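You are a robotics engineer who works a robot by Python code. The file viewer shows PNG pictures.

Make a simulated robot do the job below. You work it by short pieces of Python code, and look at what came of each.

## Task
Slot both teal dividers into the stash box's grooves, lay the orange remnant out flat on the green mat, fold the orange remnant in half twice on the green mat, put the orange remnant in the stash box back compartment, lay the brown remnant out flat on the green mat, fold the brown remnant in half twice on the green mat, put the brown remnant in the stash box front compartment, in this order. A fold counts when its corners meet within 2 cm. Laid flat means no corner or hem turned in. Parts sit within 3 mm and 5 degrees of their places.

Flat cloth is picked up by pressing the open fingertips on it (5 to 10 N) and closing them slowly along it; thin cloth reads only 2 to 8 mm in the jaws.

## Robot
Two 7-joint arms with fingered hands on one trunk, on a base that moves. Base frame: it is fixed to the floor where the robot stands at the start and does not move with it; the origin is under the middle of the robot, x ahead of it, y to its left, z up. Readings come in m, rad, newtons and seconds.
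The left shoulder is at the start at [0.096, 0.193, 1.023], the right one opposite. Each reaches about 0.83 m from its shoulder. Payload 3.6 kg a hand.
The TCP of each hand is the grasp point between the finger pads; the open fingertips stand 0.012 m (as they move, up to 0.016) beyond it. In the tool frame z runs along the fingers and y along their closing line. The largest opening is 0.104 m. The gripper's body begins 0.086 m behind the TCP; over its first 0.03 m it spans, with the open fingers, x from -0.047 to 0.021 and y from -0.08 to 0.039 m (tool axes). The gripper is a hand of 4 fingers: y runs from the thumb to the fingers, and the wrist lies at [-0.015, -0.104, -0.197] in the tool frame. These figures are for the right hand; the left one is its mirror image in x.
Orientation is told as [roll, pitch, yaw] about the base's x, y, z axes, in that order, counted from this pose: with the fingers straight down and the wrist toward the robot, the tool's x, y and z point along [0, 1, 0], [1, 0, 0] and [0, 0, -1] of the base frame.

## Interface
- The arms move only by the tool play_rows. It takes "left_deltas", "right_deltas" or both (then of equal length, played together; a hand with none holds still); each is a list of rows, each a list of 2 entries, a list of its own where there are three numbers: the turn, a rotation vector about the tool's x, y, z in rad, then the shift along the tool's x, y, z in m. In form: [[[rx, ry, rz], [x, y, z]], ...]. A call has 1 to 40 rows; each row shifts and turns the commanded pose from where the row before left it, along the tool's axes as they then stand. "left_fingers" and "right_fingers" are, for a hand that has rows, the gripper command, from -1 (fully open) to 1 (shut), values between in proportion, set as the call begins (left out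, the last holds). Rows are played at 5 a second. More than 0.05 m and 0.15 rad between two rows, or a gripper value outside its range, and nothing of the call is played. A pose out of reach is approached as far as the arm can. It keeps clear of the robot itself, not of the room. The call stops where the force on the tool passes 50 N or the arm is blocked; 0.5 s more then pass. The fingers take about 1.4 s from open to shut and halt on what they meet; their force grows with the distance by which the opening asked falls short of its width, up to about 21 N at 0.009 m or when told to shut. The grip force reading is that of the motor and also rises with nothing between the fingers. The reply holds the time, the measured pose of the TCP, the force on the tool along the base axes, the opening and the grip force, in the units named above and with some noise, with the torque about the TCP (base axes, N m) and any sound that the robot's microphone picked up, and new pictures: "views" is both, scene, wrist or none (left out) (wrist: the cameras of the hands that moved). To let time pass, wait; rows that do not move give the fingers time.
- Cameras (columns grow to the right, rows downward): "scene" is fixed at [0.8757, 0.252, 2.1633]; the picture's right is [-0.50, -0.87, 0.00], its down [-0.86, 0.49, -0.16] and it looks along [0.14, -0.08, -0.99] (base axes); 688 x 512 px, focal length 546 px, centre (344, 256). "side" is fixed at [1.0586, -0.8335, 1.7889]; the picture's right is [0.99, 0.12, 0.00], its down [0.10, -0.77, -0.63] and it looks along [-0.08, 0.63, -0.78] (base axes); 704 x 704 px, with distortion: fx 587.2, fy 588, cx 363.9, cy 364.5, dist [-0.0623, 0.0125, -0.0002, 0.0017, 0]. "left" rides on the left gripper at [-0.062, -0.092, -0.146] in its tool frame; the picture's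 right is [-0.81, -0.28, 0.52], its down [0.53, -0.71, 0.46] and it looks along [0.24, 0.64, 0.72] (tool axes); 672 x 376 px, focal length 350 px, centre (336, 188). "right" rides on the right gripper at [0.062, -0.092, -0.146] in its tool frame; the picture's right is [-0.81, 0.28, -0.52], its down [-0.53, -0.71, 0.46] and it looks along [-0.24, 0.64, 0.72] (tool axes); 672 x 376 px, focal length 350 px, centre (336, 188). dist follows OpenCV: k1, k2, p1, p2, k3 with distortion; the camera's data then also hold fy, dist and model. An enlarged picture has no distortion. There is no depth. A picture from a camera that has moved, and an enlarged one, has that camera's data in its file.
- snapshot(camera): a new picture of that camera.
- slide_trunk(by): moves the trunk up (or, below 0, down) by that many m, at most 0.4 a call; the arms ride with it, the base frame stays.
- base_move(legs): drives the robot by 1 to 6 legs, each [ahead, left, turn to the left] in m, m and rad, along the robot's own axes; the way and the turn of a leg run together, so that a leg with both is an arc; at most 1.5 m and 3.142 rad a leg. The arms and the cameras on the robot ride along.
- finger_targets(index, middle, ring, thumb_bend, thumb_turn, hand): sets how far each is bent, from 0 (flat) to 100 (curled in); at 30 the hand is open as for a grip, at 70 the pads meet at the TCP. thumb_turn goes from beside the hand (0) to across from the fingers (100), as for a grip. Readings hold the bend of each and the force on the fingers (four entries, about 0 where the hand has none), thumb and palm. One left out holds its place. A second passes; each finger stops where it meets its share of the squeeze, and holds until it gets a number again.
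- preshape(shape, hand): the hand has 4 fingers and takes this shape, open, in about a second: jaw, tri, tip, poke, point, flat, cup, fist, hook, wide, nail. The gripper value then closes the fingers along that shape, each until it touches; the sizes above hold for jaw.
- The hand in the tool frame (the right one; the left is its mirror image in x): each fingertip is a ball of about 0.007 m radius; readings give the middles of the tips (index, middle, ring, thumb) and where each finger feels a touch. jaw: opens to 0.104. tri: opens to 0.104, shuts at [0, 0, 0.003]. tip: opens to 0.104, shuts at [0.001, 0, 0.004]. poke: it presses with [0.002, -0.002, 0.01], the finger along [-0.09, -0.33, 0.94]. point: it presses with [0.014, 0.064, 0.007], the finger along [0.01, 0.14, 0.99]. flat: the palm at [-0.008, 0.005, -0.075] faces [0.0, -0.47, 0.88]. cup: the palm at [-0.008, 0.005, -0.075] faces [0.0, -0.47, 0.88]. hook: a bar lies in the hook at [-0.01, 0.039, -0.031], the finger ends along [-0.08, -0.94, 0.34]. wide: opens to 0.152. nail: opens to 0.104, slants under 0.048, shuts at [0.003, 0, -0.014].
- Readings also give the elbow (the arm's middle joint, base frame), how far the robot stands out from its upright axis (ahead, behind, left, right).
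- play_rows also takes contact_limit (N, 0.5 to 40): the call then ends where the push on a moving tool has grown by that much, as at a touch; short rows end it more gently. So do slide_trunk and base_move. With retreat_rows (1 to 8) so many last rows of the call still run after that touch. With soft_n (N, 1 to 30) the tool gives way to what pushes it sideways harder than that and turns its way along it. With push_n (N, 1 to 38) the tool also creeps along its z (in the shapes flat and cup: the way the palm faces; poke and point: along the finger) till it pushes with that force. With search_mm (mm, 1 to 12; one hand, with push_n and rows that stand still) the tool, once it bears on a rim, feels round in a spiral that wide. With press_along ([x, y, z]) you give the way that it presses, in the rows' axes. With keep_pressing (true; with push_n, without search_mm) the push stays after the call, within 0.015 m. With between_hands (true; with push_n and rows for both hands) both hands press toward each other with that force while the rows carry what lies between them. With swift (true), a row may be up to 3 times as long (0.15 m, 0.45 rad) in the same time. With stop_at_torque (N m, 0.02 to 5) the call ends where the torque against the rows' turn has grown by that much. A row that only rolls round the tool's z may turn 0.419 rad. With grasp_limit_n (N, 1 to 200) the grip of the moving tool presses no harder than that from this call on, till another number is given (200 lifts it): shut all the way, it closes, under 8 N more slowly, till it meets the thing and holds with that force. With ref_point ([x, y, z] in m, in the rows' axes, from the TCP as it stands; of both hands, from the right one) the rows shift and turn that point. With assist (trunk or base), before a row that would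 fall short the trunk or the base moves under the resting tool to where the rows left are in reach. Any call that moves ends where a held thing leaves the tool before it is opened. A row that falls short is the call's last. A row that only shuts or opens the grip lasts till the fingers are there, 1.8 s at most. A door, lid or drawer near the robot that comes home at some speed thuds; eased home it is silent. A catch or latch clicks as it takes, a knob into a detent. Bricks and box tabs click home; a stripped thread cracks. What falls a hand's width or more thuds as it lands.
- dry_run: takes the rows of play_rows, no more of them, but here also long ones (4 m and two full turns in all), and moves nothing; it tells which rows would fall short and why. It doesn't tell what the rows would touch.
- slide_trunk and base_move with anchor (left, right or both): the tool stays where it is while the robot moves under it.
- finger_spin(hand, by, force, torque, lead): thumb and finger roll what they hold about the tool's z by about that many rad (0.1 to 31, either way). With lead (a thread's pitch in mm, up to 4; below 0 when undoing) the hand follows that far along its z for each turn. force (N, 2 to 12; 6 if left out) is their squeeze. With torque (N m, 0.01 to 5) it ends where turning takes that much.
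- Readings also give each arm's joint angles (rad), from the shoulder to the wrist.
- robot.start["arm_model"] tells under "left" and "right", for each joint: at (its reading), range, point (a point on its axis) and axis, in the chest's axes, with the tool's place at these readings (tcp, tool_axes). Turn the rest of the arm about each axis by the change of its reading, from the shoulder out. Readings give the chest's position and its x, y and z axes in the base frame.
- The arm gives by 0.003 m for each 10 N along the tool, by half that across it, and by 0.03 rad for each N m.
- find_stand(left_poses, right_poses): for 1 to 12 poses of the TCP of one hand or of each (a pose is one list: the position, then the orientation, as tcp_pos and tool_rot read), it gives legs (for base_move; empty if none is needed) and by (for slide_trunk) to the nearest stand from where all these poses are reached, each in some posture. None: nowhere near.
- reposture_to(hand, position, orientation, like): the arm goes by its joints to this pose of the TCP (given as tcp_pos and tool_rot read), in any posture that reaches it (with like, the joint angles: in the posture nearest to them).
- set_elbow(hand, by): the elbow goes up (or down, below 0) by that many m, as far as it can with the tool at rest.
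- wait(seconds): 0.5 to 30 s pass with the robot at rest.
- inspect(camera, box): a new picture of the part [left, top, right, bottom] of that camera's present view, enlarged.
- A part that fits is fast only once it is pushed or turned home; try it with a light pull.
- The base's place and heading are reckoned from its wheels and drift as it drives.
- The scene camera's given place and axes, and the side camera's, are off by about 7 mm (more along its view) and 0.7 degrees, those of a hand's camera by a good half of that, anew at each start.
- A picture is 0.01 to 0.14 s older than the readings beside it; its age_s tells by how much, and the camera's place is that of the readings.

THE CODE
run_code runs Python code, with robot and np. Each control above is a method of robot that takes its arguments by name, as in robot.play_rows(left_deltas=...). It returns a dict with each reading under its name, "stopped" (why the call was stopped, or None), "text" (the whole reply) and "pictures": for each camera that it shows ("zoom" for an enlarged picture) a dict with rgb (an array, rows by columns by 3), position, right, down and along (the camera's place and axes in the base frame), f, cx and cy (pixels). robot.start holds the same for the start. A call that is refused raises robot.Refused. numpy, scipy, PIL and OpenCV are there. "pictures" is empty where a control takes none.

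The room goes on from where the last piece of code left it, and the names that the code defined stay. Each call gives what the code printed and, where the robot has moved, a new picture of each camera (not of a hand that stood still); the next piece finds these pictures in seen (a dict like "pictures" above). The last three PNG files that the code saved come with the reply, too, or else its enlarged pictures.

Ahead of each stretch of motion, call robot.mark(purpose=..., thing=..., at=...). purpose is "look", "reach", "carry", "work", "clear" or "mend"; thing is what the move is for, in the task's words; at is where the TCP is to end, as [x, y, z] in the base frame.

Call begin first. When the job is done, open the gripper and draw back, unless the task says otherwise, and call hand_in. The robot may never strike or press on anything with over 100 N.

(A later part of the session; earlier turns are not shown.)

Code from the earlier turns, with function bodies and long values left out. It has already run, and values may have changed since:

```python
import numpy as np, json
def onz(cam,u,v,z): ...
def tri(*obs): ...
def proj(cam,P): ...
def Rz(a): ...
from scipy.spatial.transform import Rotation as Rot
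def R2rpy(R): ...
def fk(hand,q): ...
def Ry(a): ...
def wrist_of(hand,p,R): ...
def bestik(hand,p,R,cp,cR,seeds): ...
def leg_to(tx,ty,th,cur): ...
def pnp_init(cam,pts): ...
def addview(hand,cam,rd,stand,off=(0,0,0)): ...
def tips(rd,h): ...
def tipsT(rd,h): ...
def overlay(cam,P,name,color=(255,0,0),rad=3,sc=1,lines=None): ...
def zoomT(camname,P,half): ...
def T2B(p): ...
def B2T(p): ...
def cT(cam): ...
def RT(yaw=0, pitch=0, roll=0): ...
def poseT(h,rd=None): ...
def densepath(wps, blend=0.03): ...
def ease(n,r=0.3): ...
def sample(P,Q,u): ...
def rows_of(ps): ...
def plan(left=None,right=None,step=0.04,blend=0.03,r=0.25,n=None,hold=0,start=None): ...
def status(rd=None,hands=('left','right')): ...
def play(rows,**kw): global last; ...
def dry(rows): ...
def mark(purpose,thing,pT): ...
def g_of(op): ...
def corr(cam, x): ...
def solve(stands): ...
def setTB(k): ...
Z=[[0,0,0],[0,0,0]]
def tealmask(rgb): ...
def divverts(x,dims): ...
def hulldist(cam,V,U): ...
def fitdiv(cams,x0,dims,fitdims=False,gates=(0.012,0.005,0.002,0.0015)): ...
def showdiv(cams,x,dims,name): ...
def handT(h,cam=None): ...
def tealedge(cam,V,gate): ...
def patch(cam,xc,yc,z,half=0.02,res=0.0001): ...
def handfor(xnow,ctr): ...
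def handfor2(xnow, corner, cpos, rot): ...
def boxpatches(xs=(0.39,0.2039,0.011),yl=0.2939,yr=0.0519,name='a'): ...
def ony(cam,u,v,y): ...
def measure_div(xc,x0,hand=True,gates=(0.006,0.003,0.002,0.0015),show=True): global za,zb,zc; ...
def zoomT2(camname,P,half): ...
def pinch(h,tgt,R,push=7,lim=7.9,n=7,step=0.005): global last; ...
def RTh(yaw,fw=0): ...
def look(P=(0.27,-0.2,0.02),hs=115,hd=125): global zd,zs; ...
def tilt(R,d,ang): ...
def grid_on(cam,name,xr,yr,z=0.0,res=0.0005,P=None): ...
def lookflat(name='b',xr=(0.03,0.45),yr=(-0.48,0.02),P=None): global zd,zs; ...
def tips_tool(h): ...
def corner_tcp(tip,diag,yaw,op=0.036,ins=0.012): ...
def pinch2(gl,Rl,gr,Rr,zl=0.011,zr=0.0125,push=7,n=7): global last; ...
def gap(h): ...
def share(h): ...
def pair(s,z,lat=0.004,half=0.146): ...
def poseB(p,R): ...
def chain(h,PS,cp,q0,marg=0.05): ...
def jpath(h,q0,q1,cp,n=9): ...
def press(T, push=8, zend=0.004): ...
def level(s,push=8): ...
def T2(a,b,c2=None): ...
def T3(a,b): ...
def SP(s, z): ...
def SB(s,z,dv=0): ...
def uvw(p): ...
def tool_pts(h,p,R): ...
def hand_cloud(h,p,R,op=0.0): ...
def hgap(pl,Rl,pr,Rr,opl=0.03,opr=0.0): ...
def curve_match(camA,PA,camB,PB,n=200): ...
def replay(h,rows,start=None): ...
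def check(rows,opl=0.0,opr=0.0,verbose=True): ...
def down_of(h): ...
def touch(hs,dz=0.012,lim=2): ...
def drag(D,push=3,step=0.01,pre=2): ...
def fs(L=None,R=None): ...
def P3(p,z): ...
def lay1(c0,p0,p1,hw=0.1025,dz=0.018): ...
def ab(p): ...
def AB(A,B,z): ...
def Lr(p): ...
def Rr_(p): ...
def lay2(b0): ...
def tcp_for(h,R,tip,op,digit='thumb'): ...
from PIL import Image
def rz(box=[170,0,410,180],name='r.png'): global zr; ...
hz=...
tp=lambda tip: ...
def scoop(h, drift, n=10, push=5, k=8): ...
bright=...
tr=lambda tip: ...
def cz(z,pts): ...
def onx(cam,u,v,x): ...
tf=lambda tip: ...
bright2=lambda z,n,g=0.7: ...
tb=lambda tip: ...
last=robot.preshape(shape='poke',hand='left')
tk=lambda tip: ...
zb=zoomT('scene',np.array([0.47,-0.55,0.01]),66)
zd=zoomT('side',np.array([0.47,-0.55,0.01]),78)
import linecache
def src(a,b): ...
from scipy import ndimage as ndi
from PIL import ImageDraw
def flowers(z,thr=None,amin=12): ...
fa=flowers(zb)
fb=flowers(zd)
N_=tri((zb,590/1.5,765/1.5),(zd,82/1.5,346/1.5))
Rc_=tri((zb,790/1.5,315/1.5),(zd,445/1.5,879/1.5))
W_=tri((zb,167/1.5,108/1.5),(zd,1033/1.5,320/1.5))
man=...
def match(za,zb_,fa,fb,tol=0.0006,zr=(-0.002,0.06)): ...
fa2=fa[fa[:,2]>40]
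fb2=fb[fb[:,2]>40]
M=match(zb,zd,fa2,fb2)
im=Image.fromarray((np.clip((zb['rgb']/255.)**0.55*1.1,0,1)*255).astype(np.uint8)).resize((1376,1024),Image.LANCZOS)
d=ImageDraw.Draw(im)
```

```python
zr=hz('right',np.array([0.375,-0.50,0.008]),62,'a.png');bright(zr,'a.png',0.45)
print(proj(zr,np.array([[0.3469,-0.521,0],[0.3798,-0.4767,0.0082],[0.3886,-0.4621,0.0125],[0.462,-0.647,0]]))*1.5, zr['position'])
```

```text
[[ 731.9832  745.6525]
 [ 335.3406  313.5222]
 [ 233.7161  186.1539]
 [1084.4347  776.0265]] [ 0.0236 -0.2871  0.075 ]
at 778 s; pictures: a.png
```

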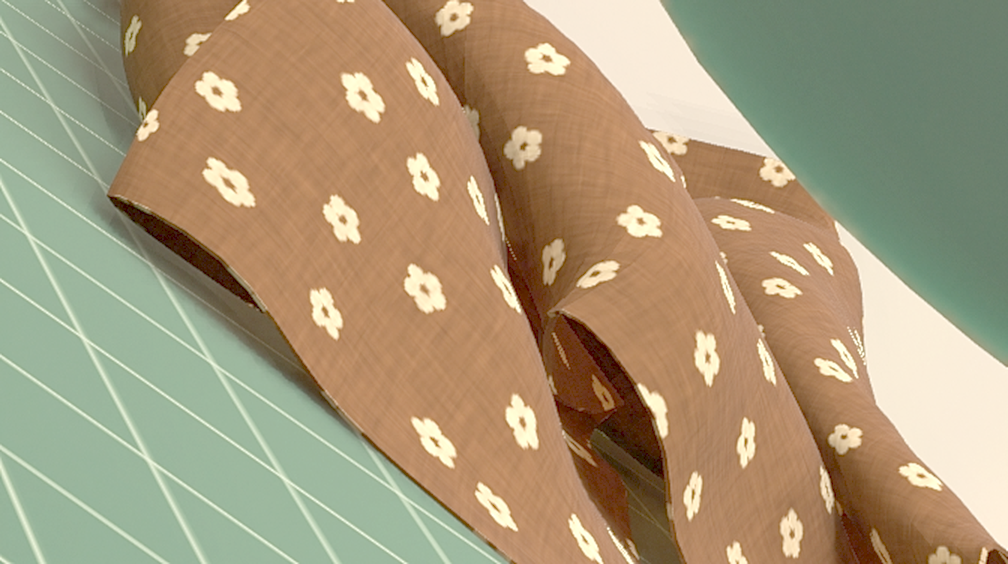

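```python
N0=np.array([0.3469,-0.521]);C0=np.array([0.462,-0.6471])
def u2(deg): return np.array([np.cos(np.radians(deg)),np.sin(np.radians(deg))])
print(onz(zb,458/2,975/2,0.011),onz(zb,762/2,825/2,0.002),onz(zb,935/2,360/2,0.004),onz(zb,985/2,540/2,0.001))
for P0,pts in((N0,[onz(zb,640/2,1003/2,0.002),onz(zb,772/2,890/2,0.001)]),(C0,[onz(zb,950/2,368/2,0.003),onz(zb,990/2,535/2,0.001)])):
    print([np.degrees(np.arctan2(*(p[:2]-P0)[::-1])).round(1) for p in pts])
yl,yr=np.radians(22),np.radians(80)
tN=N0+0.017*u2(24);tC=C0+0.017*u2(85)
Lp=[(tcp_for('left',RT(yl,0.45),P3(tN,0.009),0.038),RT(yl,0.45)),(tcp_for('left',RT(yl,0),P3(tN+0.07*u2(180),0.009),0.038),RT(yl,0))]
Rp_=[(tcp_for('right',RT(yr,0.45),P3(tC,0.009),0.038),RT(yr,0.45)),(tcp_for('right',RT(yr,0),P3(tC+0.045*u2(-80),0.009),0.038),RT(yr,0))]
print(fs(Lp,Rp_));print(fs(Lp,None),fs(None,Rp_))
print(hgap(*Lp[0],*Rp_[0],0.038,0.038),hgap(*Lp[1],*Rp_[1],0.038,0.038))
print(last['robot x, y, heading'] if 'robot x, y, heading' in last else None, [k_ for k_ in last.keys()])
```

```text
[ 0.3853 -0.4482  0.011 ] [ 0.3939 -0.5358  0.002 ] [ 0.4865 -0.6255  0.004 ] [ 0.44   -0.6181  0.001 ]
[np.float64(61.6), np.float64(-18.4)]
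[np.float64(40.8), np.float64(127.9)]
([[0.225, -0.375, 0.0]], 0.0, 'legs: [[0.225, -0.375, 0.0]]\nby: 0.0')
([[0.15, -0.15, 0.0]], -0.1, 'legs: [[0.15, -0.15, 0.0]]\nby: -0.1') ([[0.225, -0.225, 0.0]], 0.0, 'legs: [[0.225, -0.225, 0.0]]\nby: 0.0')
(np.float64(0.069), array([ 0.423, -0.509,  0.068]), array([ 0.456, -0.57 ,  0.068])) (np.float64(0.128), array([ 0.377, -0.5  ,  0.052]), array([ 0.468, -0.589,  0.052]))
[0.5192, 0.073, -0.123] ['stopped', 'text', 't', 'left_tcp_pos', 'left_tool_rot', 'left_force', 'left_moment', 'left_opening', 'left_gripper_force', 'left_shape', 'left_bend', 'left_finger forces', 'left_fingertips', 'left_joint angles', 'left_elbow', 'right_tcp_pos', 'right_tool_rot', 'right_force', 'right_moment', 'right_opening', 'right_gripper_force', 'right_shape', 'right_bend', 'right_finger forces', 'right_fingertips', 'right_joint angles', 'right_elbow', "left joints allow a turn about the tool's z of", 'trunk travel left (down, up)', 'robot x, y, heading', 'stands out', 'chest position', 'chest axes', 'stops so far', 'pictures']
at 778 s; pictures: scene, side
```

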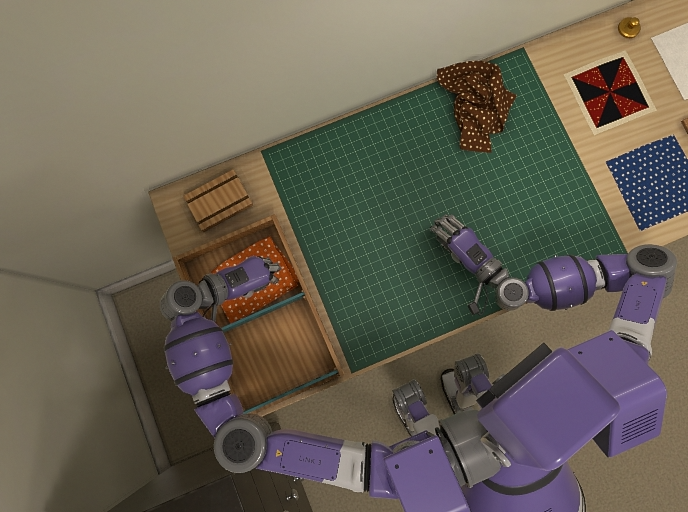

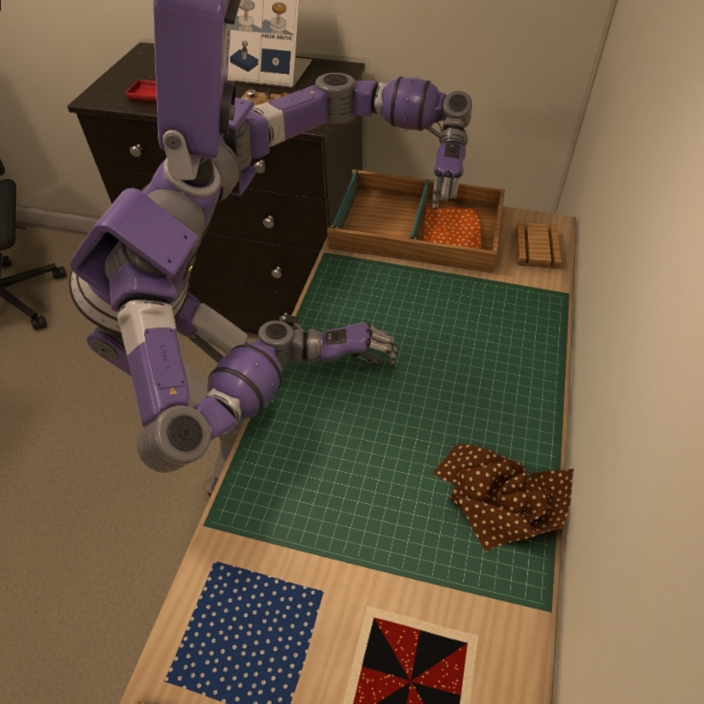

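```python
print(last['stands out'],last['trunk travel left (down, up)'])
def shifted(Ps,d): return [(np.array(p)-np.r_[d,0],R) for p,R in Ps]
for d in [(0.125,-0.25),(0.125,-0.32)]:
    for yr_ in (80,65,50,35):
        y=np.radians(yr_)
        Rp_=[(tcp_for('right',RT(y,0.45),P3(tC,0.009),0.038),RT(y,0.45)),(tcp_for('right',RT(y,0),P3(tC+0.05*u2(-100),0.009),0.038),RT(y,0))]
        print(d,'R',yr_,[fs(None,shifted([q],d))[:2] for q in Rp_])
    for yl_ in (22,10,0):
        y=np.radians(yl_)
        Lp=[(tcp_for('left',RT(y,0.45),P3(tN,0.009),0.038),RT(y,0.45)),(tcp_for('left',RT(y,0),P3(tN+0.08*u2(175),0.009),0.038),RT(y,0))]
        print(d,'L',yl_,[fs(shifted([q],d),None)[:2] for q in Lp])
```

```text
[0.575, 0.273, 0.567, 0.5] [-0.352, 0.184]
(0.125, -0.25) R 80 [([[0.075, -0.075, 0.0]], 0.0), ([[0.075, 0.0, 0.0]], 0.0)]
(0.125, -0.25) R 65 [([[0.075, 0.0, 0.0]], 0.0), ([[0.075, 0.0, 0.0]], 0.0)]
(0.125, -0.25) R 50 [([], -0.1), ([[0.075, 0.0, 0.0]], 0.0)]
(0.125, -0.25) R 35 [([], 0.0), ([], -0.1)]
(0.125, -0.25) L 22 [([], -0.1), ([], 0.0)]
(0.125, -0.25) L 10 [([], 0.0), ([], 0.0)]
(0.125, -0.25) L 0 [([], 0.0), ([], 0.0)]
(0.125, -0.32) R 80 [([[0.075, 0.0, 0.0]], 0.0), ([[0.075, 0.0, 0.0]], 0.0)]
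(0.125, -0.32) R 65 [([], -0.1), ([[0.075, 0.0, 0.0]], 0.0)]
(0.125, -0.32) R 50 [([], 0.0), ([], -0.1)]
(0.125, -0.32) R 35 [([], 0.0), ([], -0.1)]
(0.125, -0.32) L 22 [([], 0.0), ([], 0.0)]
(0.125, -0.32) L 10 [([], 0.0), ([], 0.0)]
(0.125, -0.32) L 0 [([], 0.0), ([], 0.0)]
at 778 s; pictures: scene, side
```

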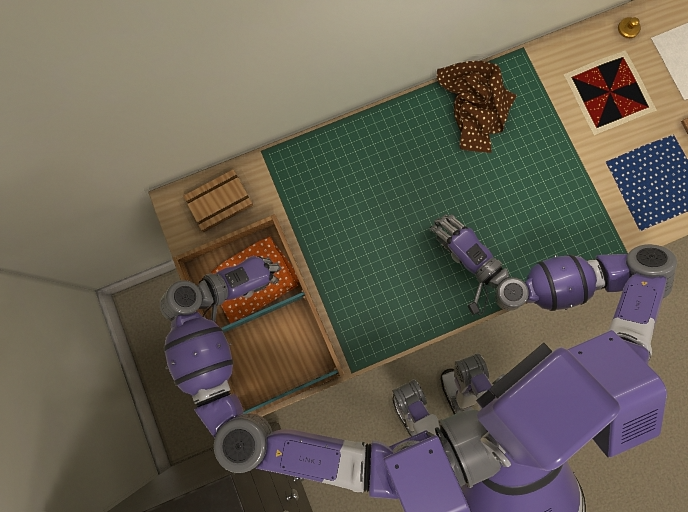

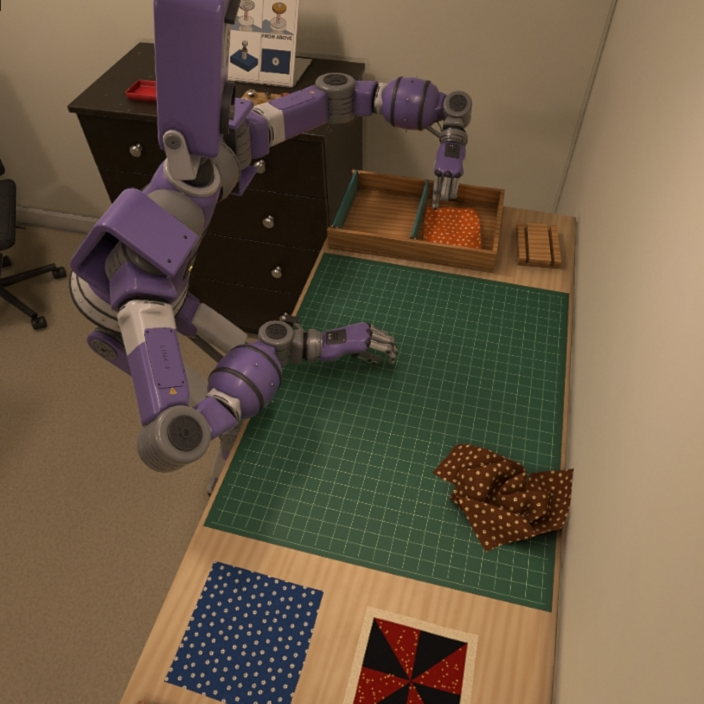

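```python
tN=N0+0.019*u2(22)
Rd=RT(np.radians(45),0.4);op=0.021
pN=tcp_for('right',Rd,P3(tN,0.022),op)
pl,Rl=poseT('left');pr,Rr=poseT('right')
rows=plan(left=[((0.215,-0.02,0.135),RT(-0.8,0.25)),((0.17,-0.13,0.11),RT(-0.15,0.1))],
          right=[((0.27,-0.40,0.075),RT(0.55,0.55)),(pN+[-0.008,0.008,0.035],Rd),(pN,Rd)],step=0.04,blend=0.025)
ok=check(rows,0.0,op)
pE=tcp_for('right',Rd,P3(tN+0.30*u2(146),0.009),op)
print(pN,pE,fs(None,[(pE,Rd)]))
if ok:
    mark('reach','brown remnant',pN-[0,0,0.013])
    play(rows)
    print(tipsT(last,'right'))
    zr=hz('right',np.array([0.37,-0.51,0.005]),110,'a.png');bright(zr,'a.png',0.55)
    print(proj(zr,np.array([[0.3469,-0.521,0],P3(tN,0)]))*1.5)
```

```text
rows 14 min gap 0.341 at 5 dist [0.405 0.434] | every row is in reach
[ 0.3757 -0.5027  0.032 ] [ 0.127  -0.3349  0.019 ] ([], 0.0, 'legs: []\nby: 0.0')
left T [ 0.1723 -0.129   0.1099] rpy [-0.005 -0.1   -0.146] F [-0.4 -0.9 -0.2] M [0.02, -0.01, -0.02] open 0.0001 grip 0.0 ff [0.0, 0.0, 0.0, 0.0, 0.0, 0.0] elbow [0.02 0.19 0.31] q [ 2.18  0.84 -1.64  2.41  0.83 -1.43  1.49]
right T [ 0.3762 -0.5013  0.031 ] rpy [ 0.003 -0.401  0.783] F [0.4 0.2 0.7] M [0.02, 0.0, -0.01] open 0.0212 grip 0.1 ff [0.1, 0.0, 0.0, 0.0, 0.1, 0.0] elbow [ 0.01 -0.64  0.31] q [ 2.25  0.89 -2.31  1.13  0.21  0.58  1.4 ]
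  > left joints allow a turn about the tool's z of: [4.189, -1.571]
  > right joints allow a turn about the tool's z of: [3.142, -0.698]
  > stops so far: 1, the hardest at 63 N
[[ 0.3845 -0.4854  0.0342]
 [ 0.3958 -0.4969  0.0348]
 [ 0.407  -0.5088  0.0379]
 [ 0.3657 -0.5123  0.0207]]
[[387.7352 451.3815]
 [468.5393 349.29  ]]
at 781 s; pictures: scene, right, left, side, a.png
```

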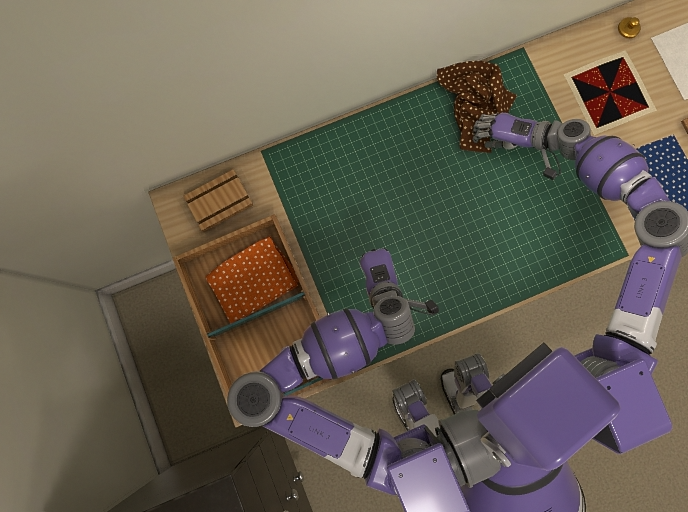

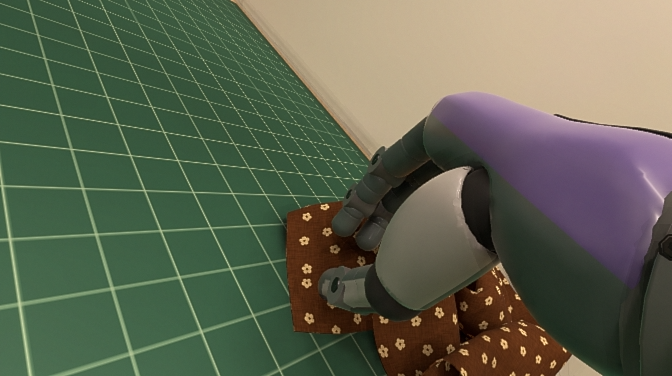

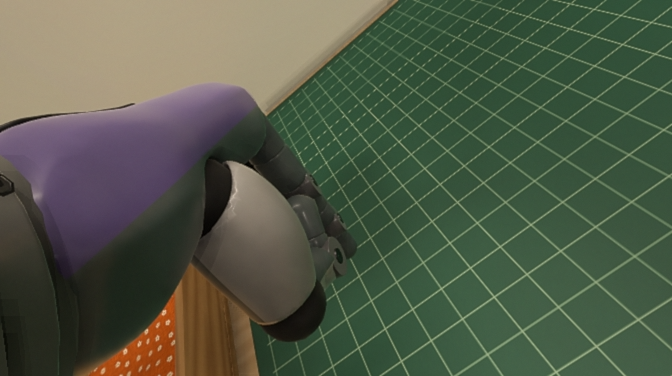

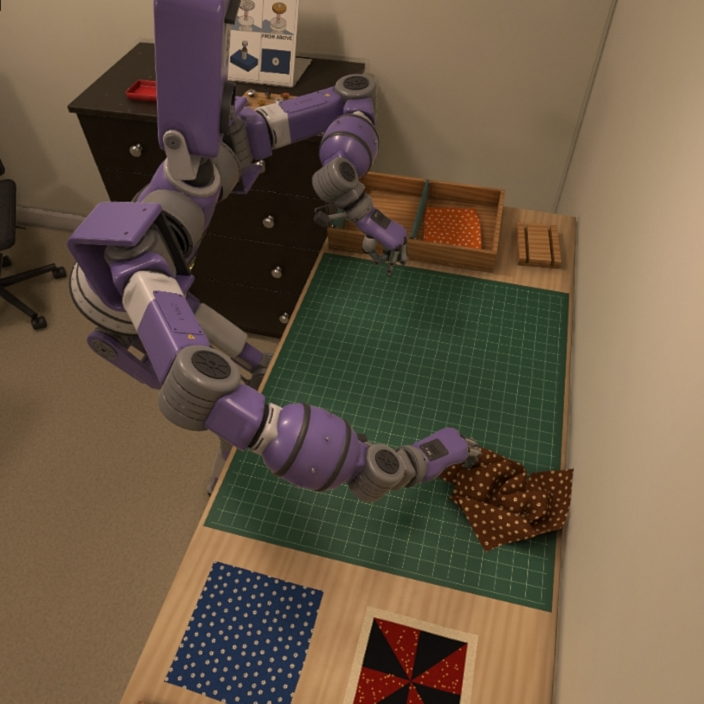

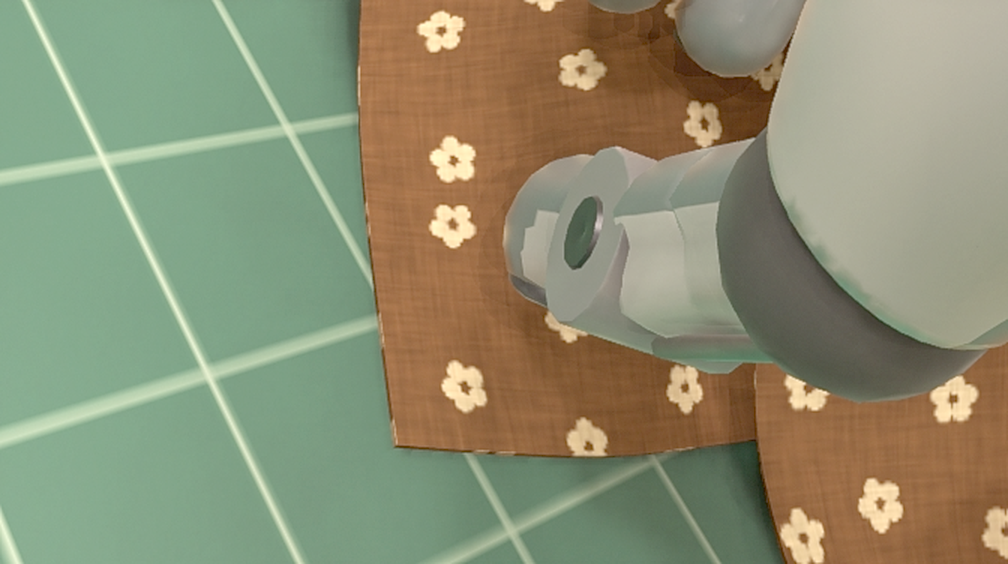

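```python
p,R=poseT('right')
d1=0.07*u2(168);d2=d1+0.11*u2(148)
mark('work','brown remnant',p+np.r_[d2,-0.013])
touch(['right'],0.017)
p,R=poseT('right')
rows=plan(right=[(p+np.r_[d1,0],Rd),(p+np.r_[d2,0],Rd)],step=0.016,blend=0.03)
rows={k_:[Z]+v for k_,v in rows.items()}
if check(rows,0,0.021):
    play(rows,push_n=3,press_along=down_of('right'))
    print(tipsT(last,'right')[3])
    zb=zoomT('scene',np.array([0.36,-0.49,0.01]),95);bright2(zb,'a.png',0.55)
    zd=zoomT('side',np.array([0.36,-0.49,0.01]),115);bright2(zd,'b.png',0.55)
```

```text
STOPPED: stopped in row 4 (right hand): the force on the tool changed by as much as was asked; the commanded pose now lies on the row's line, as far along as the tool got
right T [ 0.3743 -0.5027  0.0175] rpy [ 0.003 -0.401  0.783] F [ 0.8  0.4 -0.3] M [0.0, -0.04, -0.01] open 0.0215 grip 0.0 ff [0.0, 0.0, 0.0, 0.1, 0.1, 0.0] elbow [ 0.01 -0.64  0.29] q [ 2.19  0.89 -2.24  1.11  0.17  0.58  1.4 ]
  > right joints allow a turn about the tool's z of: [3.142, -0.524]
  > stops so far: 1, the hardest at 63 N
  > stopped in row 4 (right hand): the force on the tool changed by as much as was asked; the commanded pose now lies on the row's line, as far along as the tool got
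rows 15 min gap 0.252 at 14 dist [0.317 0.435] | every row is in reach
right T [ 0.2132 -0.4305  0.0187] rpy [-0.001 -0.402  0.784] F [ 1.3 -0.3  3.4] M [-0.03, 0.0, -0.01] open 0.0207 grip 0.1 ff [0.0, 0.0, 0.1, 0.0, 0.3, 0.1] elbow [-0.1  -0.7   0.31] q [ 2.46  1.3  -2.44  2.01 -0.    0.06  1.38]
  > right joints allow a turn about the tool's z of: [2.618, -5.061]
  > stops so far: 1, the hardest at 63 N
[ 0.2018 -0.4428  0.0088]
at 786 s; pictures: scene, right, side, a.png, b.png
```

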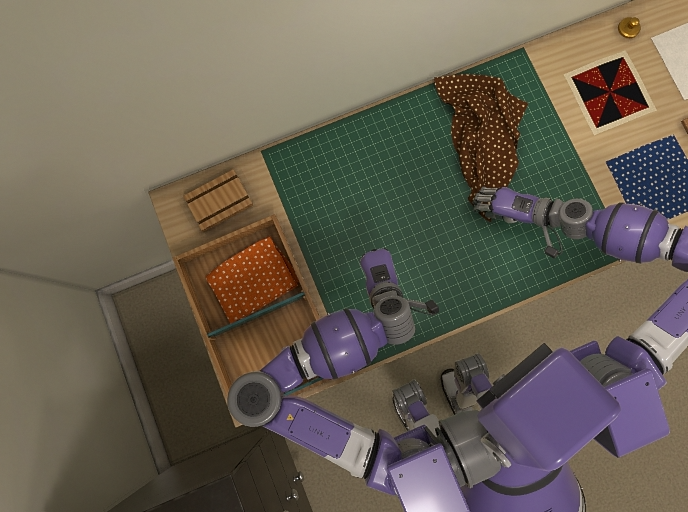

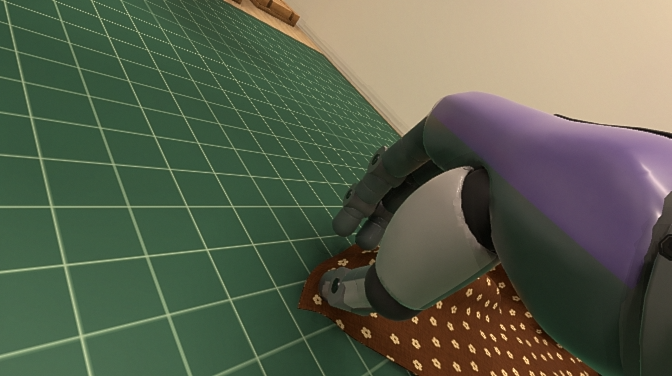

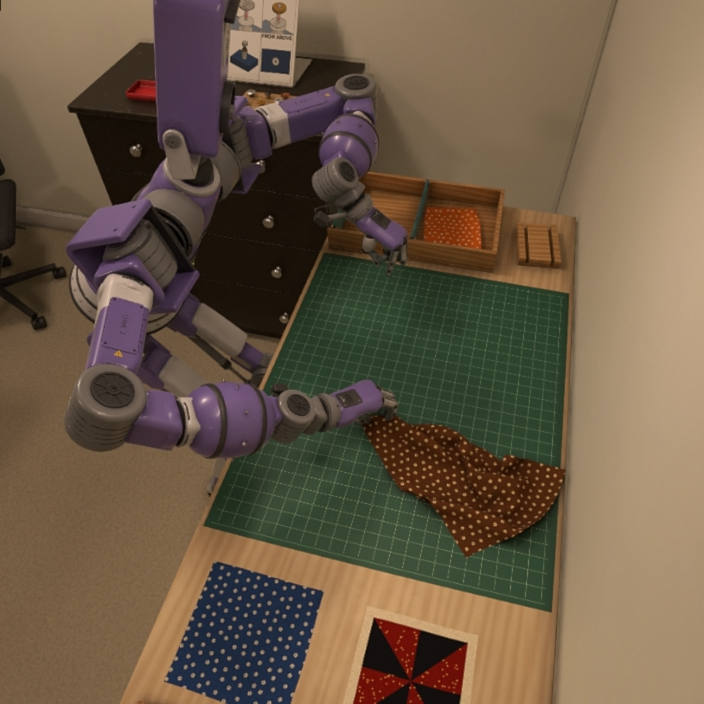

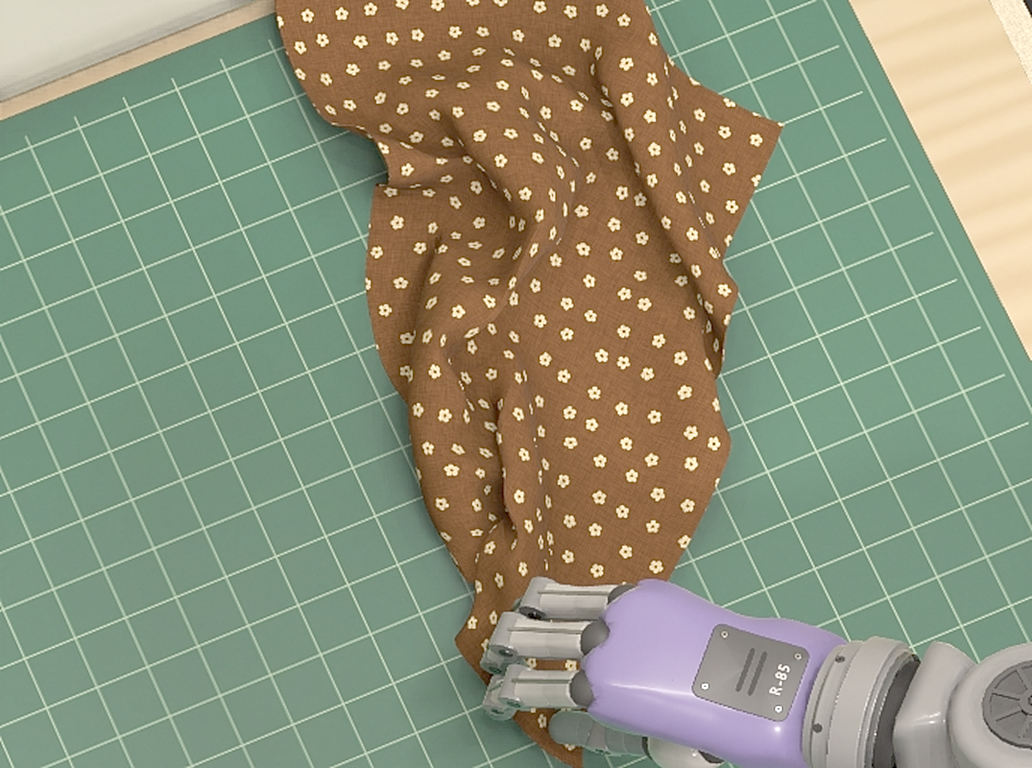

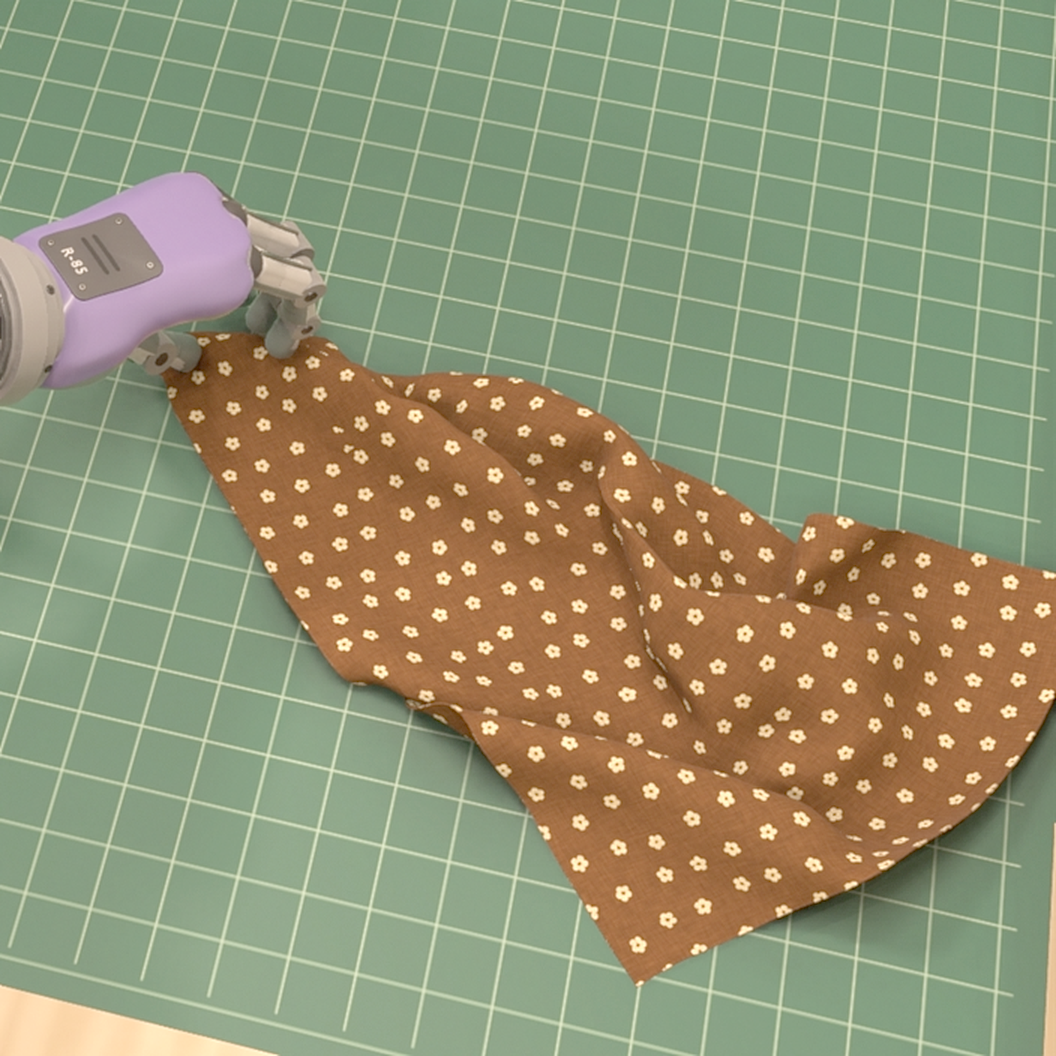

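```python
zr=hz('right',np.array([0.20,-0.44,0.005]),80,'a.png');bright(zr,'a.png',0.55)
Rc_=tri((zb,783/1.5,124/1.5),(zd,640/1.5,987/1.5));print(Rc_)
print(onz(zb,582/1.5,766/1.5,0.001),onz(zb,457/1.5,640/1.5,0.008))
def reach(h,p,R):
    o=fs([(p,R)],None) if h=='left' else fs(None,[(p,R)])
    return 'ok' if (o[0]==[] and o[1]==0) else str(o[:2])
for P in [(0.325,-0.54),(0.28,-0.53),(0.25,-0.53)]:
    print('R',P,[reach('right',P3(P,0.011),RT(np.radians(y),0)) for y in (50,65,80,95)])
for P in [(0.095,-0.355),(0.12,-0.28)]:
    print('L',P,[reach('left',P3(P,0.011),RT(np.radians(y),0)) for y in (-40,-20,0)])
for P in [(0.16,-0.355),(0.13,-0.42),(0.13,-0.3)]:
    print('R fold1',P,[reach('right',P3(P,0.011),RT(np.radians(y),0)) for y in (-45,-60,-75,-90)])
for P in [(0.347,-0.248),(0.35,-0.31),(0.32,-0.22)]:
    print('L fold1',P,[reach('left',P3(P,0.011),RT(np.radians(y),0)) for y in (-45,-60,-75,-90)])
print(B2T(np.array(last['chest position'])))
```

```text
(array([ 0.432 , -0.6652,  0.0005]), [0.0002, 0.0002])
[ 0.185  -0.4445  0.001 ] [ 0.2601 -0.4141  0.008 ]
R (0.325, -0.54) ['([[0.075, 0.0, 0.0]], 0.0)', '([[0.075, -0.075, 0.0]], 0.0)', '([[0.15, 0.0, 0.0]], 0.0)', '([[0.15, 0.0, 0.0]], 0.0)']
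R (0.28, -0.53) ['([], -0.1)', '([[0.075, 0.0, 0.0]], 0.0)', '([[0.075, 0.0, 0.0]], 0.0)', '([[0.075, -0.075, 0.0]], 0.0)']
R (0.25, -0.53) ['ok', '([], -0.1)', '([[0.075, 0.0, 0.0]], 0.0)', '([[0.075, 0.0, 0.0]], 0.0)']
L (0.095, -0.355) ['ok', 'ok', 'ok']
L (0.12, -0.28) ['ok', 'ok', 'ok']
R fold1 (0.16, -0.355) ['ok', 'ok', 'ok', 'ok']
R fold1 (0.13, -0.42) ['ok', 'ok', 'ok', 'ok']
R fold1 (0.13, -0.3) ['ok', 'ok', 'ok', 'ok']
L fold1 (0.347, -0.248) ['([[0.075, 0.0, 0.0]], 0.0)', '([[0.075, 0.0, 0.0]], 0.0)', '([[0.075, -0.075, 0.0]], 0.0)', '([[0.15, 0.0, 0.0]], 0.0)']
L fold1 (0.35, -0.31) ['([[0.075, 0.0, 0.0]], 0.0)', '([[0.075, -0.075, 0.0]], 0.0)', '([[0.15, 0.0, 0.0]], 0.0)', '([[0.15, 0.0, 0.0]], 0.0)']
L fold1 (0.32, -0.22) ['ok', '([], -0.1)', '([[0.075, 0.0, 0.0]], 0.0)', '([[0.075, -0.075, 0.0]], 0.0)']
[-0.2266 -0.2159  0.3095]
at 786 s; pictures: scene, side, a.png
```

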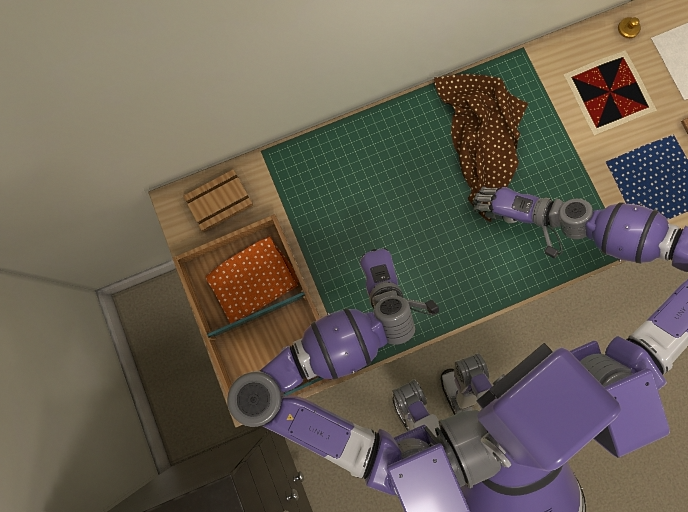

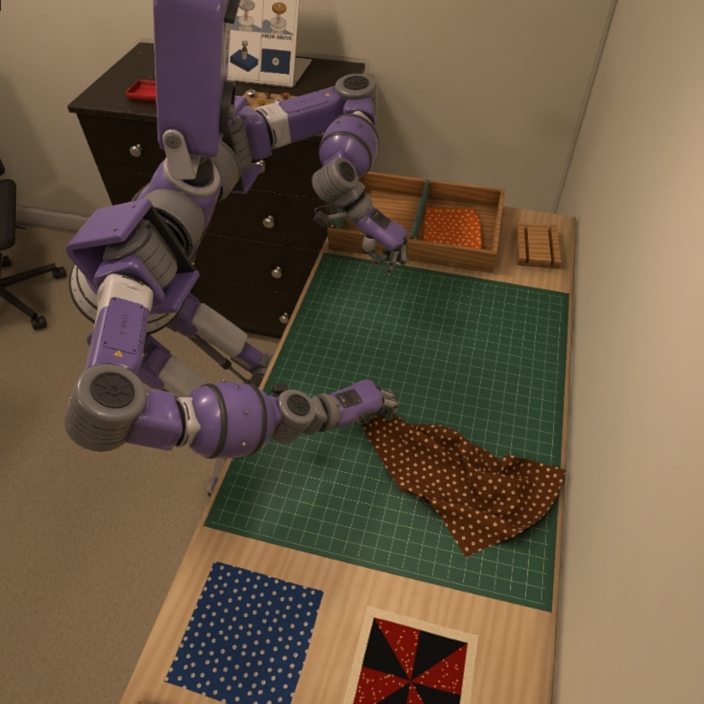

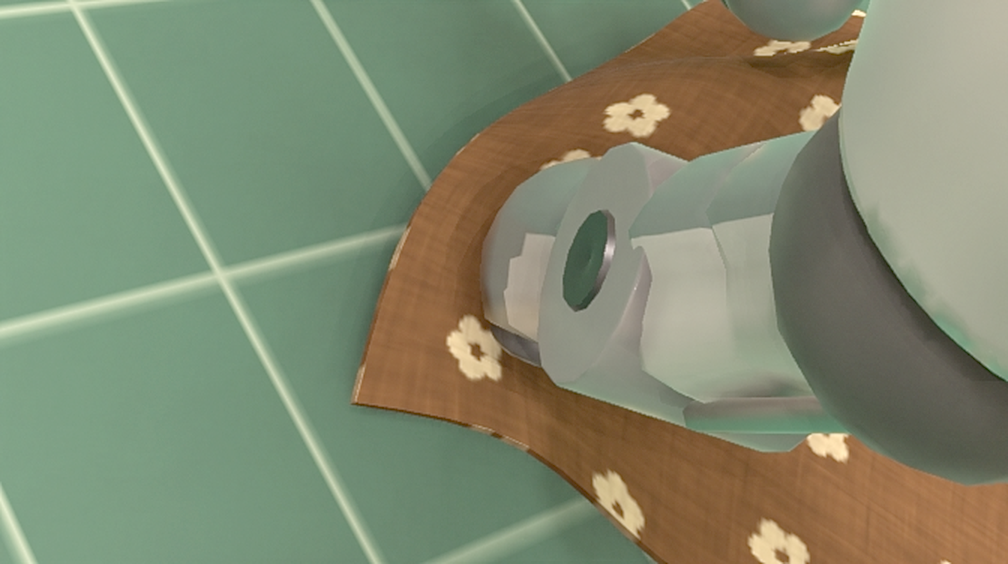

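```python
def RTl(yaw,lean,fdir):
    # lean the fingers toward direction fdir (rad) by lean
    ax=np.array([np.sin(fdir),-np.cos(fdir),0.]);return Rot.from_rotvec(ax*lean).as_matrix()@RT(yaw)
print((RTl(0,0.4,0)-RT(0,0.4)).round(3).max())
rad=np.radians
def test(d,phi=15,Hc=(0.13,-0.33)):
    d3=np.r_[d,0];f=u2(phi);r=u2(phi-90);Hc=np.array(Hc)
    Nn=Hc-0.1875*r;Cc=Hc+0.1875*r
    T=[('pinN','left',tcp_for('left',RT(rad(-20),0.35),(0.203,-0.446,0.009),0.038),RT(rad(-20),0.35)),
       ('pinC','right',tcp_for('right',RT(rad(30),0.45),(0.433,-0.648,0.009),0.038),RT(rad(30),0.45)),
       ('pinC2','right',tcp_for('right',RT(rad(15),0.45),(0.433,-0.648,0.009),0.038),RT(rad(15),0.45)),
       ('pinchN','left',(0.19,-0.30,0.011),RT(rad(-25))),('pinchC','right',(0.29,-0.55,0.011),RT(rad(65))),('pinchC2','right',(0.26,-0.54,0.011),RT(rad(65))),
       ('hangL','left',P3(Nn+0.30*f+0.03*r,0.29),RTl(rad(phi-45),0.45,rad(phi))),('hangR','right',P3(Cc+0.30*f-0.03*r,0.29),RTl(rad(phi+45),0.45,rad(phi))),
       ('relL','left',P3(Nn+0.03*f+0.03*r,0.015),RT(rad(phi-45),-0.4)),('relR','right',P3(Cc+0.03*f-0.03*r,0.015),RT(rad(phi+45),-0.4)),
       ('f1L','left',P3(Hc+0.243*f,0.011),RT(rad(phi-90))),('f1R','right',P3(Hc+0.032*f,0.011),RT(rad(phi-90))),
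       ('f1Lup','left',P3(Hc+0.243*f-0.13*r,0.19),RT(rad(phi-90),-0.1)),('f1Rup','right',P3(Hc+0.032*f-0.13*r,0.19),RT(rad(phi-90),-0.1)),
       ('f1Le','left',P3(Hc+0.23*f+0.05*r,0.02),RT(rad(phi-90),-0.4)),('f1Re','right',P3(Hc+0.02*f+0.05*r,0.02),RT(rad(phi-90),-0.4)),
       ('box1','left',(0.092,0.084,0.165),RT(rad(90),-0.15)),('box2','left',(0.092,0.234,0.032),RT(rad(90),-0.1)),('box0','left',(0.11,0.02,0.24),RT(rad(80),-0.1))]
    print(d,phi,Hc,[(n,reach(h,np.array(p)-d3,R)) for n,h,p,R in T if reach(h,np.array(p)-d3,R)!='ok'])
test((0.08,-0.07));test((0.10,-0.08));test((0.09,-0.07),25,(0.15,-0.35))
```

```text
0.0
(0.08, -0.07) 15 [ 0.13 -0.33] [('pinC', '([[0.075, 0.0, 0.0]], 0.0)'), ('pinC2', '([], -0.1)'), ('hangR', '([[0.075, 0.0, 0.0]], 0.0)'), ('f1L', '([], -0.1)'), ('f1R', '([[0.0, 0.075, 0.0]], 0.0)'), ('f1Rup', '([[0.0, 0.075, 0.0]], 0.0)'), ('f1Le', '([[0.075, 0.0, 0.0]], 0.0)')]
(0.1, -0.08) 15 [ 0.13 -0.33] [('pinC', '([], -0.1)'), ('relL', '([], 0.1)'), ('f1R', '([[0.0, 0.075, 0.0]], 0.0)'), ('f1Rup', '([[0.0, 0.075, 0.0]], 0.0)'), ('f1Le', '([[0.075, 0.0, 0.0]], 0.0)'), ('box1', '([], -0.1)')]
(0.09, -0.07) 25 [ 0.15 -0.35] [('pinC', '([], -0.1)'), ('hangR', '([[0.075, 0.0, 0.0]], 0.0)'), ('relL', '([], 0.1)'), ('f1Rup', '([], -0.1)'), ('f1Le', '([[0.075, 0.0, 0.0]], 0.0)'), ('box1', '([], -0.1)')]
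at 786 s; pictures: scene, side
```

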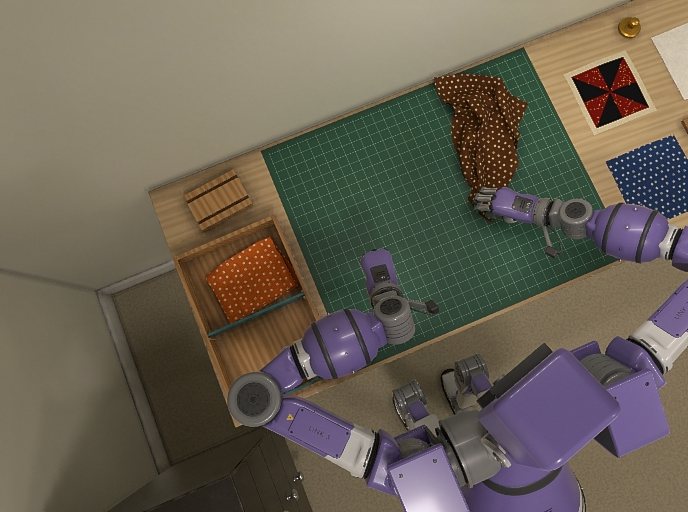

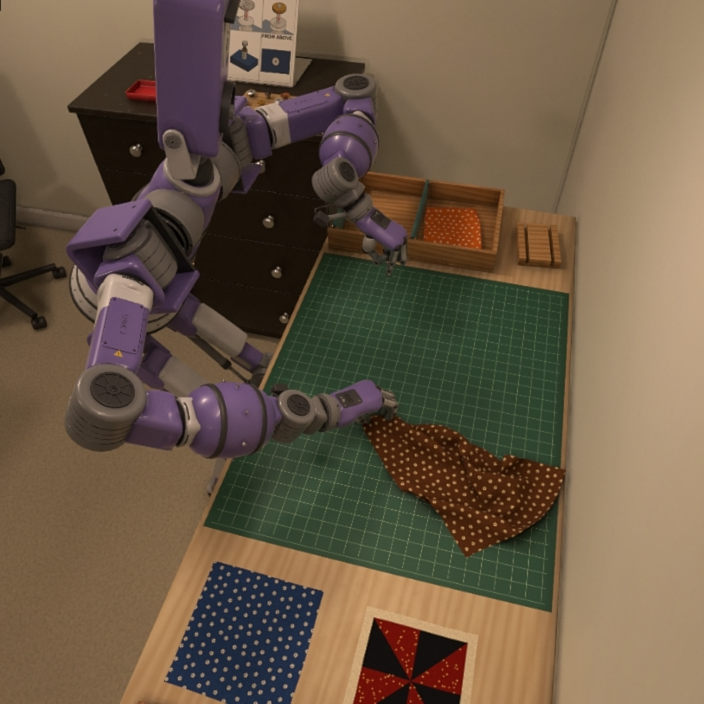

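```python
AM=robot.start['arm_model'];print({h:{k_:(v if k_!='joints' else None) for k_,v in AM[h].items()} for h in('left',)})
for j in AM['left'].get('joints',[]): print(j)
print(last['chest position'],last['chest axes'],robot.start['chest position'],robot.start['chest axes'])
```

```text
{'left': {'at': [0.86062, 1.78408, 0.61558, 1.94447, 1.81811, -1.66452, 0.49236], 'range': [[-1.15192, 2.96706], [-0.40143, 2.56563], [-2.56563, 2.56563], [0.03491, 2.51327], [-2.86234, 2.86234], [-2.00713, 2.00713], [-3.00197, 3.00197]], 'point': [[0.02, 0.1246, 0.0], [0.02, 0.1926, 0.0], [0.005, 0.2841, 0.0129], [-0.027, 0.494, 0.0719], [-0.0159, 0.4758, 0.1661], [0.0146, 0.3837, 0.3362], [0.0674, 0.3837, 0.3208]], 'axis': [[0.0, -1.0, 0.0], [0.652, 0.0, 0.7582], [0.1605, -0.9773, -0.138], [0.9815, 0.1729, -0.0824], [-0.1558, 0.4705, -0.8685], [-0.1323, -0.8813, -0.4537], [-0.96, 0.0, 0.28]], 'slides': [False, False, False, False, False, False, False], 'tcp': [0.2163, 0.3687, 0.2407], 'tool_axes': [[0.0, 1.0, 0.0], [0.8013, 0.0, 0.5982], [0.5982, 0.0, -0.8013]]}}
[0.5809, 0.0645, 1.1294] [[0.8459, -0.1057, -0.5228], [0.124, 0.9923, 0.0], [0.5188, -0.0648, 0.8524]] [0.0808, -0.0004, 1.0356] [[0.8012, 0.0, -0.5984], [0.0, 1.0, 0.0], [0.5984, 0.0, 0.8012]]
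at 786 s; pictures: none, as the robot has not moved
```

```python
from scipy.optimize import least_squares
def fk(h,q,pts=False):
    m=AM[h];R=np.eye(3);t=np.zeros(3);PP=[]
    for i in range(7):
        ax=np.array(m['axis'][i]);ax=ax/np.linalg.norm(ax);p0=np.array(m['point'][i])
        PP.append(R@p0+t)
        Ri=Rot.from_rotvec(ax*(q[i]-m['at'][i])).as_matrix()
        t=t+R@(p0-Ri@p0);R=R@Ri
    out=(R@np.array(m['tcp'])+t,R@np.array(m['tool_axes']).T)
    return out+(np.array(PP),) if pts else out
def chestT():
    c=B2T(np.array(last['chest position']));A=np.array([B2T(np.array(last['chest position'])+np.array(a_))-c for a_ in last['chest axes']]).T
    return c,A
cC,cA=chestT();print(cC,cA.round(3))
for h in('left','right'):
    p,R,PP=fk(h,last[h+'_joint angles'],True);print(h,cC+cA@p,poseT(h)[0],np.abs(cA@R-poseT(h)[1]).max().round(4));print((cC+PP@cA.T).round(3))
def ik(h,p,R,q0,ch=None,mg=0.06):
    c,A=ch or (cC,cA);pc=A.T@(np.array(p)-c);Rc=A.T@R
    lo=np.array(AM[h]['range'])[:,0]+mg;hi=np.array(AM[h]['range'])[:,1]-mg
    q0=np.clip(q0,lo+1e-3,hi-1e-3)
    def f(q):
        pp,RR=fk(h,q);return np.r_[pp-pc,0.2*Rot.from_matrix(RR@Rc.T).as_rotvec(),0.0005*(q-q0)]
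    s=least_squares(f,q0,bounds=(lo,hi),max_nfev=60);return s.x,np.linalg.norm(s.fun[:6])
for p,R in [((0.285,-0.197,0.011),RT(rad(-75))),((0.285,-0.25,0.02),RT(rad(-75),-0.4)),((0.32,-0.22,0.011),RT(rad(-60)))]:
    q,e=ik('left',p,R,np.array(last['left_joint angles']));print(q.round(2),e.round(4),reach('left',p,R))
for p,R in [((0.28,-0.53,0.011),RT(rad(50))),((0.28,-0.53,0.011),RT(rad(65))),((0.25,-0.53,0.011),RT(rad(80)))]:
    q,e=ik('right',p,R,np.array(last['right_joint angles']));print(q.round(2),e.round(4),reach('right',p,R))
print(AM['right']['range'])
```

```text
[-0.2266 -0.2159  0.3095] [[ 0.854 -0.003  0.524]
 [ 0.003  1.001  0.002]
 [-0.524  0.     0.854]]
left [ 0.1706 -0.1304  0.1111] [ 0.1723 -0.1292  0.1099] 0.0027
[[-0.21  -0.091  0.299]
 [-0.21  -0.023  0.299]
 [-0.148  0.047  0.303]
 [ 0.019  0.191  0.31 ]
 [ 0.049  0.099  0.306]
 [ 0.05  -0.097  0.297]
 [ 0.087 -0.102  0.257]]
right [ 0.2129 -0.4308  0.0204] [ 0.2132 -0.4305  0.0187] 0.0024
[[-0.209 -0.341  0.299]
 [-0.209 -0.409  0.299]
 [-0.185 -0.499  0.307]
 [-0.104 -0.704  0.312]
 [-0.027 -0.675  0.261]
 [ 0.101 -0.564  0.161]
 [ 0.134 -0.53   0.134]]
[ 1.75  0.5  -1.28  1.4   1.55 -1.05 -0.55] 0.0 ([], -0.1)
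[ 1.93  0.11 -1.41  1.05  1.43 -1.36 -0.4 ] 0.0 ([[0.075, 0.0, 0.0]], 0.0)
[ 1.83  0.42 -1.39  1.32  1.43 -0.93 -0.22] 0.0 ([], -0.1)
[ 2.51  0.98 -2.51  1.43 -0.54  0.58  2.03] 0.0 ([], -0.1)
[ 2.46  0.9  -2.51  1.27 -0.34  0.8   1.66] 0.0 ([[0.075, 0.0, 0.0]], 0.0)
[ 2.46  0.91 -2.51  1.27 -0.35  0.97  1.45] 0.0 ([[0.075, 0.0, 0.0]], 0.0)
[[-1.15192, 2.96706], [-0.40143, 2.56563], [-2.56563, 2.56563], [0.03491, 2.51327], [-2.86234, 2.86234], [-2.00713, 2.00713], [-3.00197, 3.00197]]
at 786 s; pictures: scene, side
```

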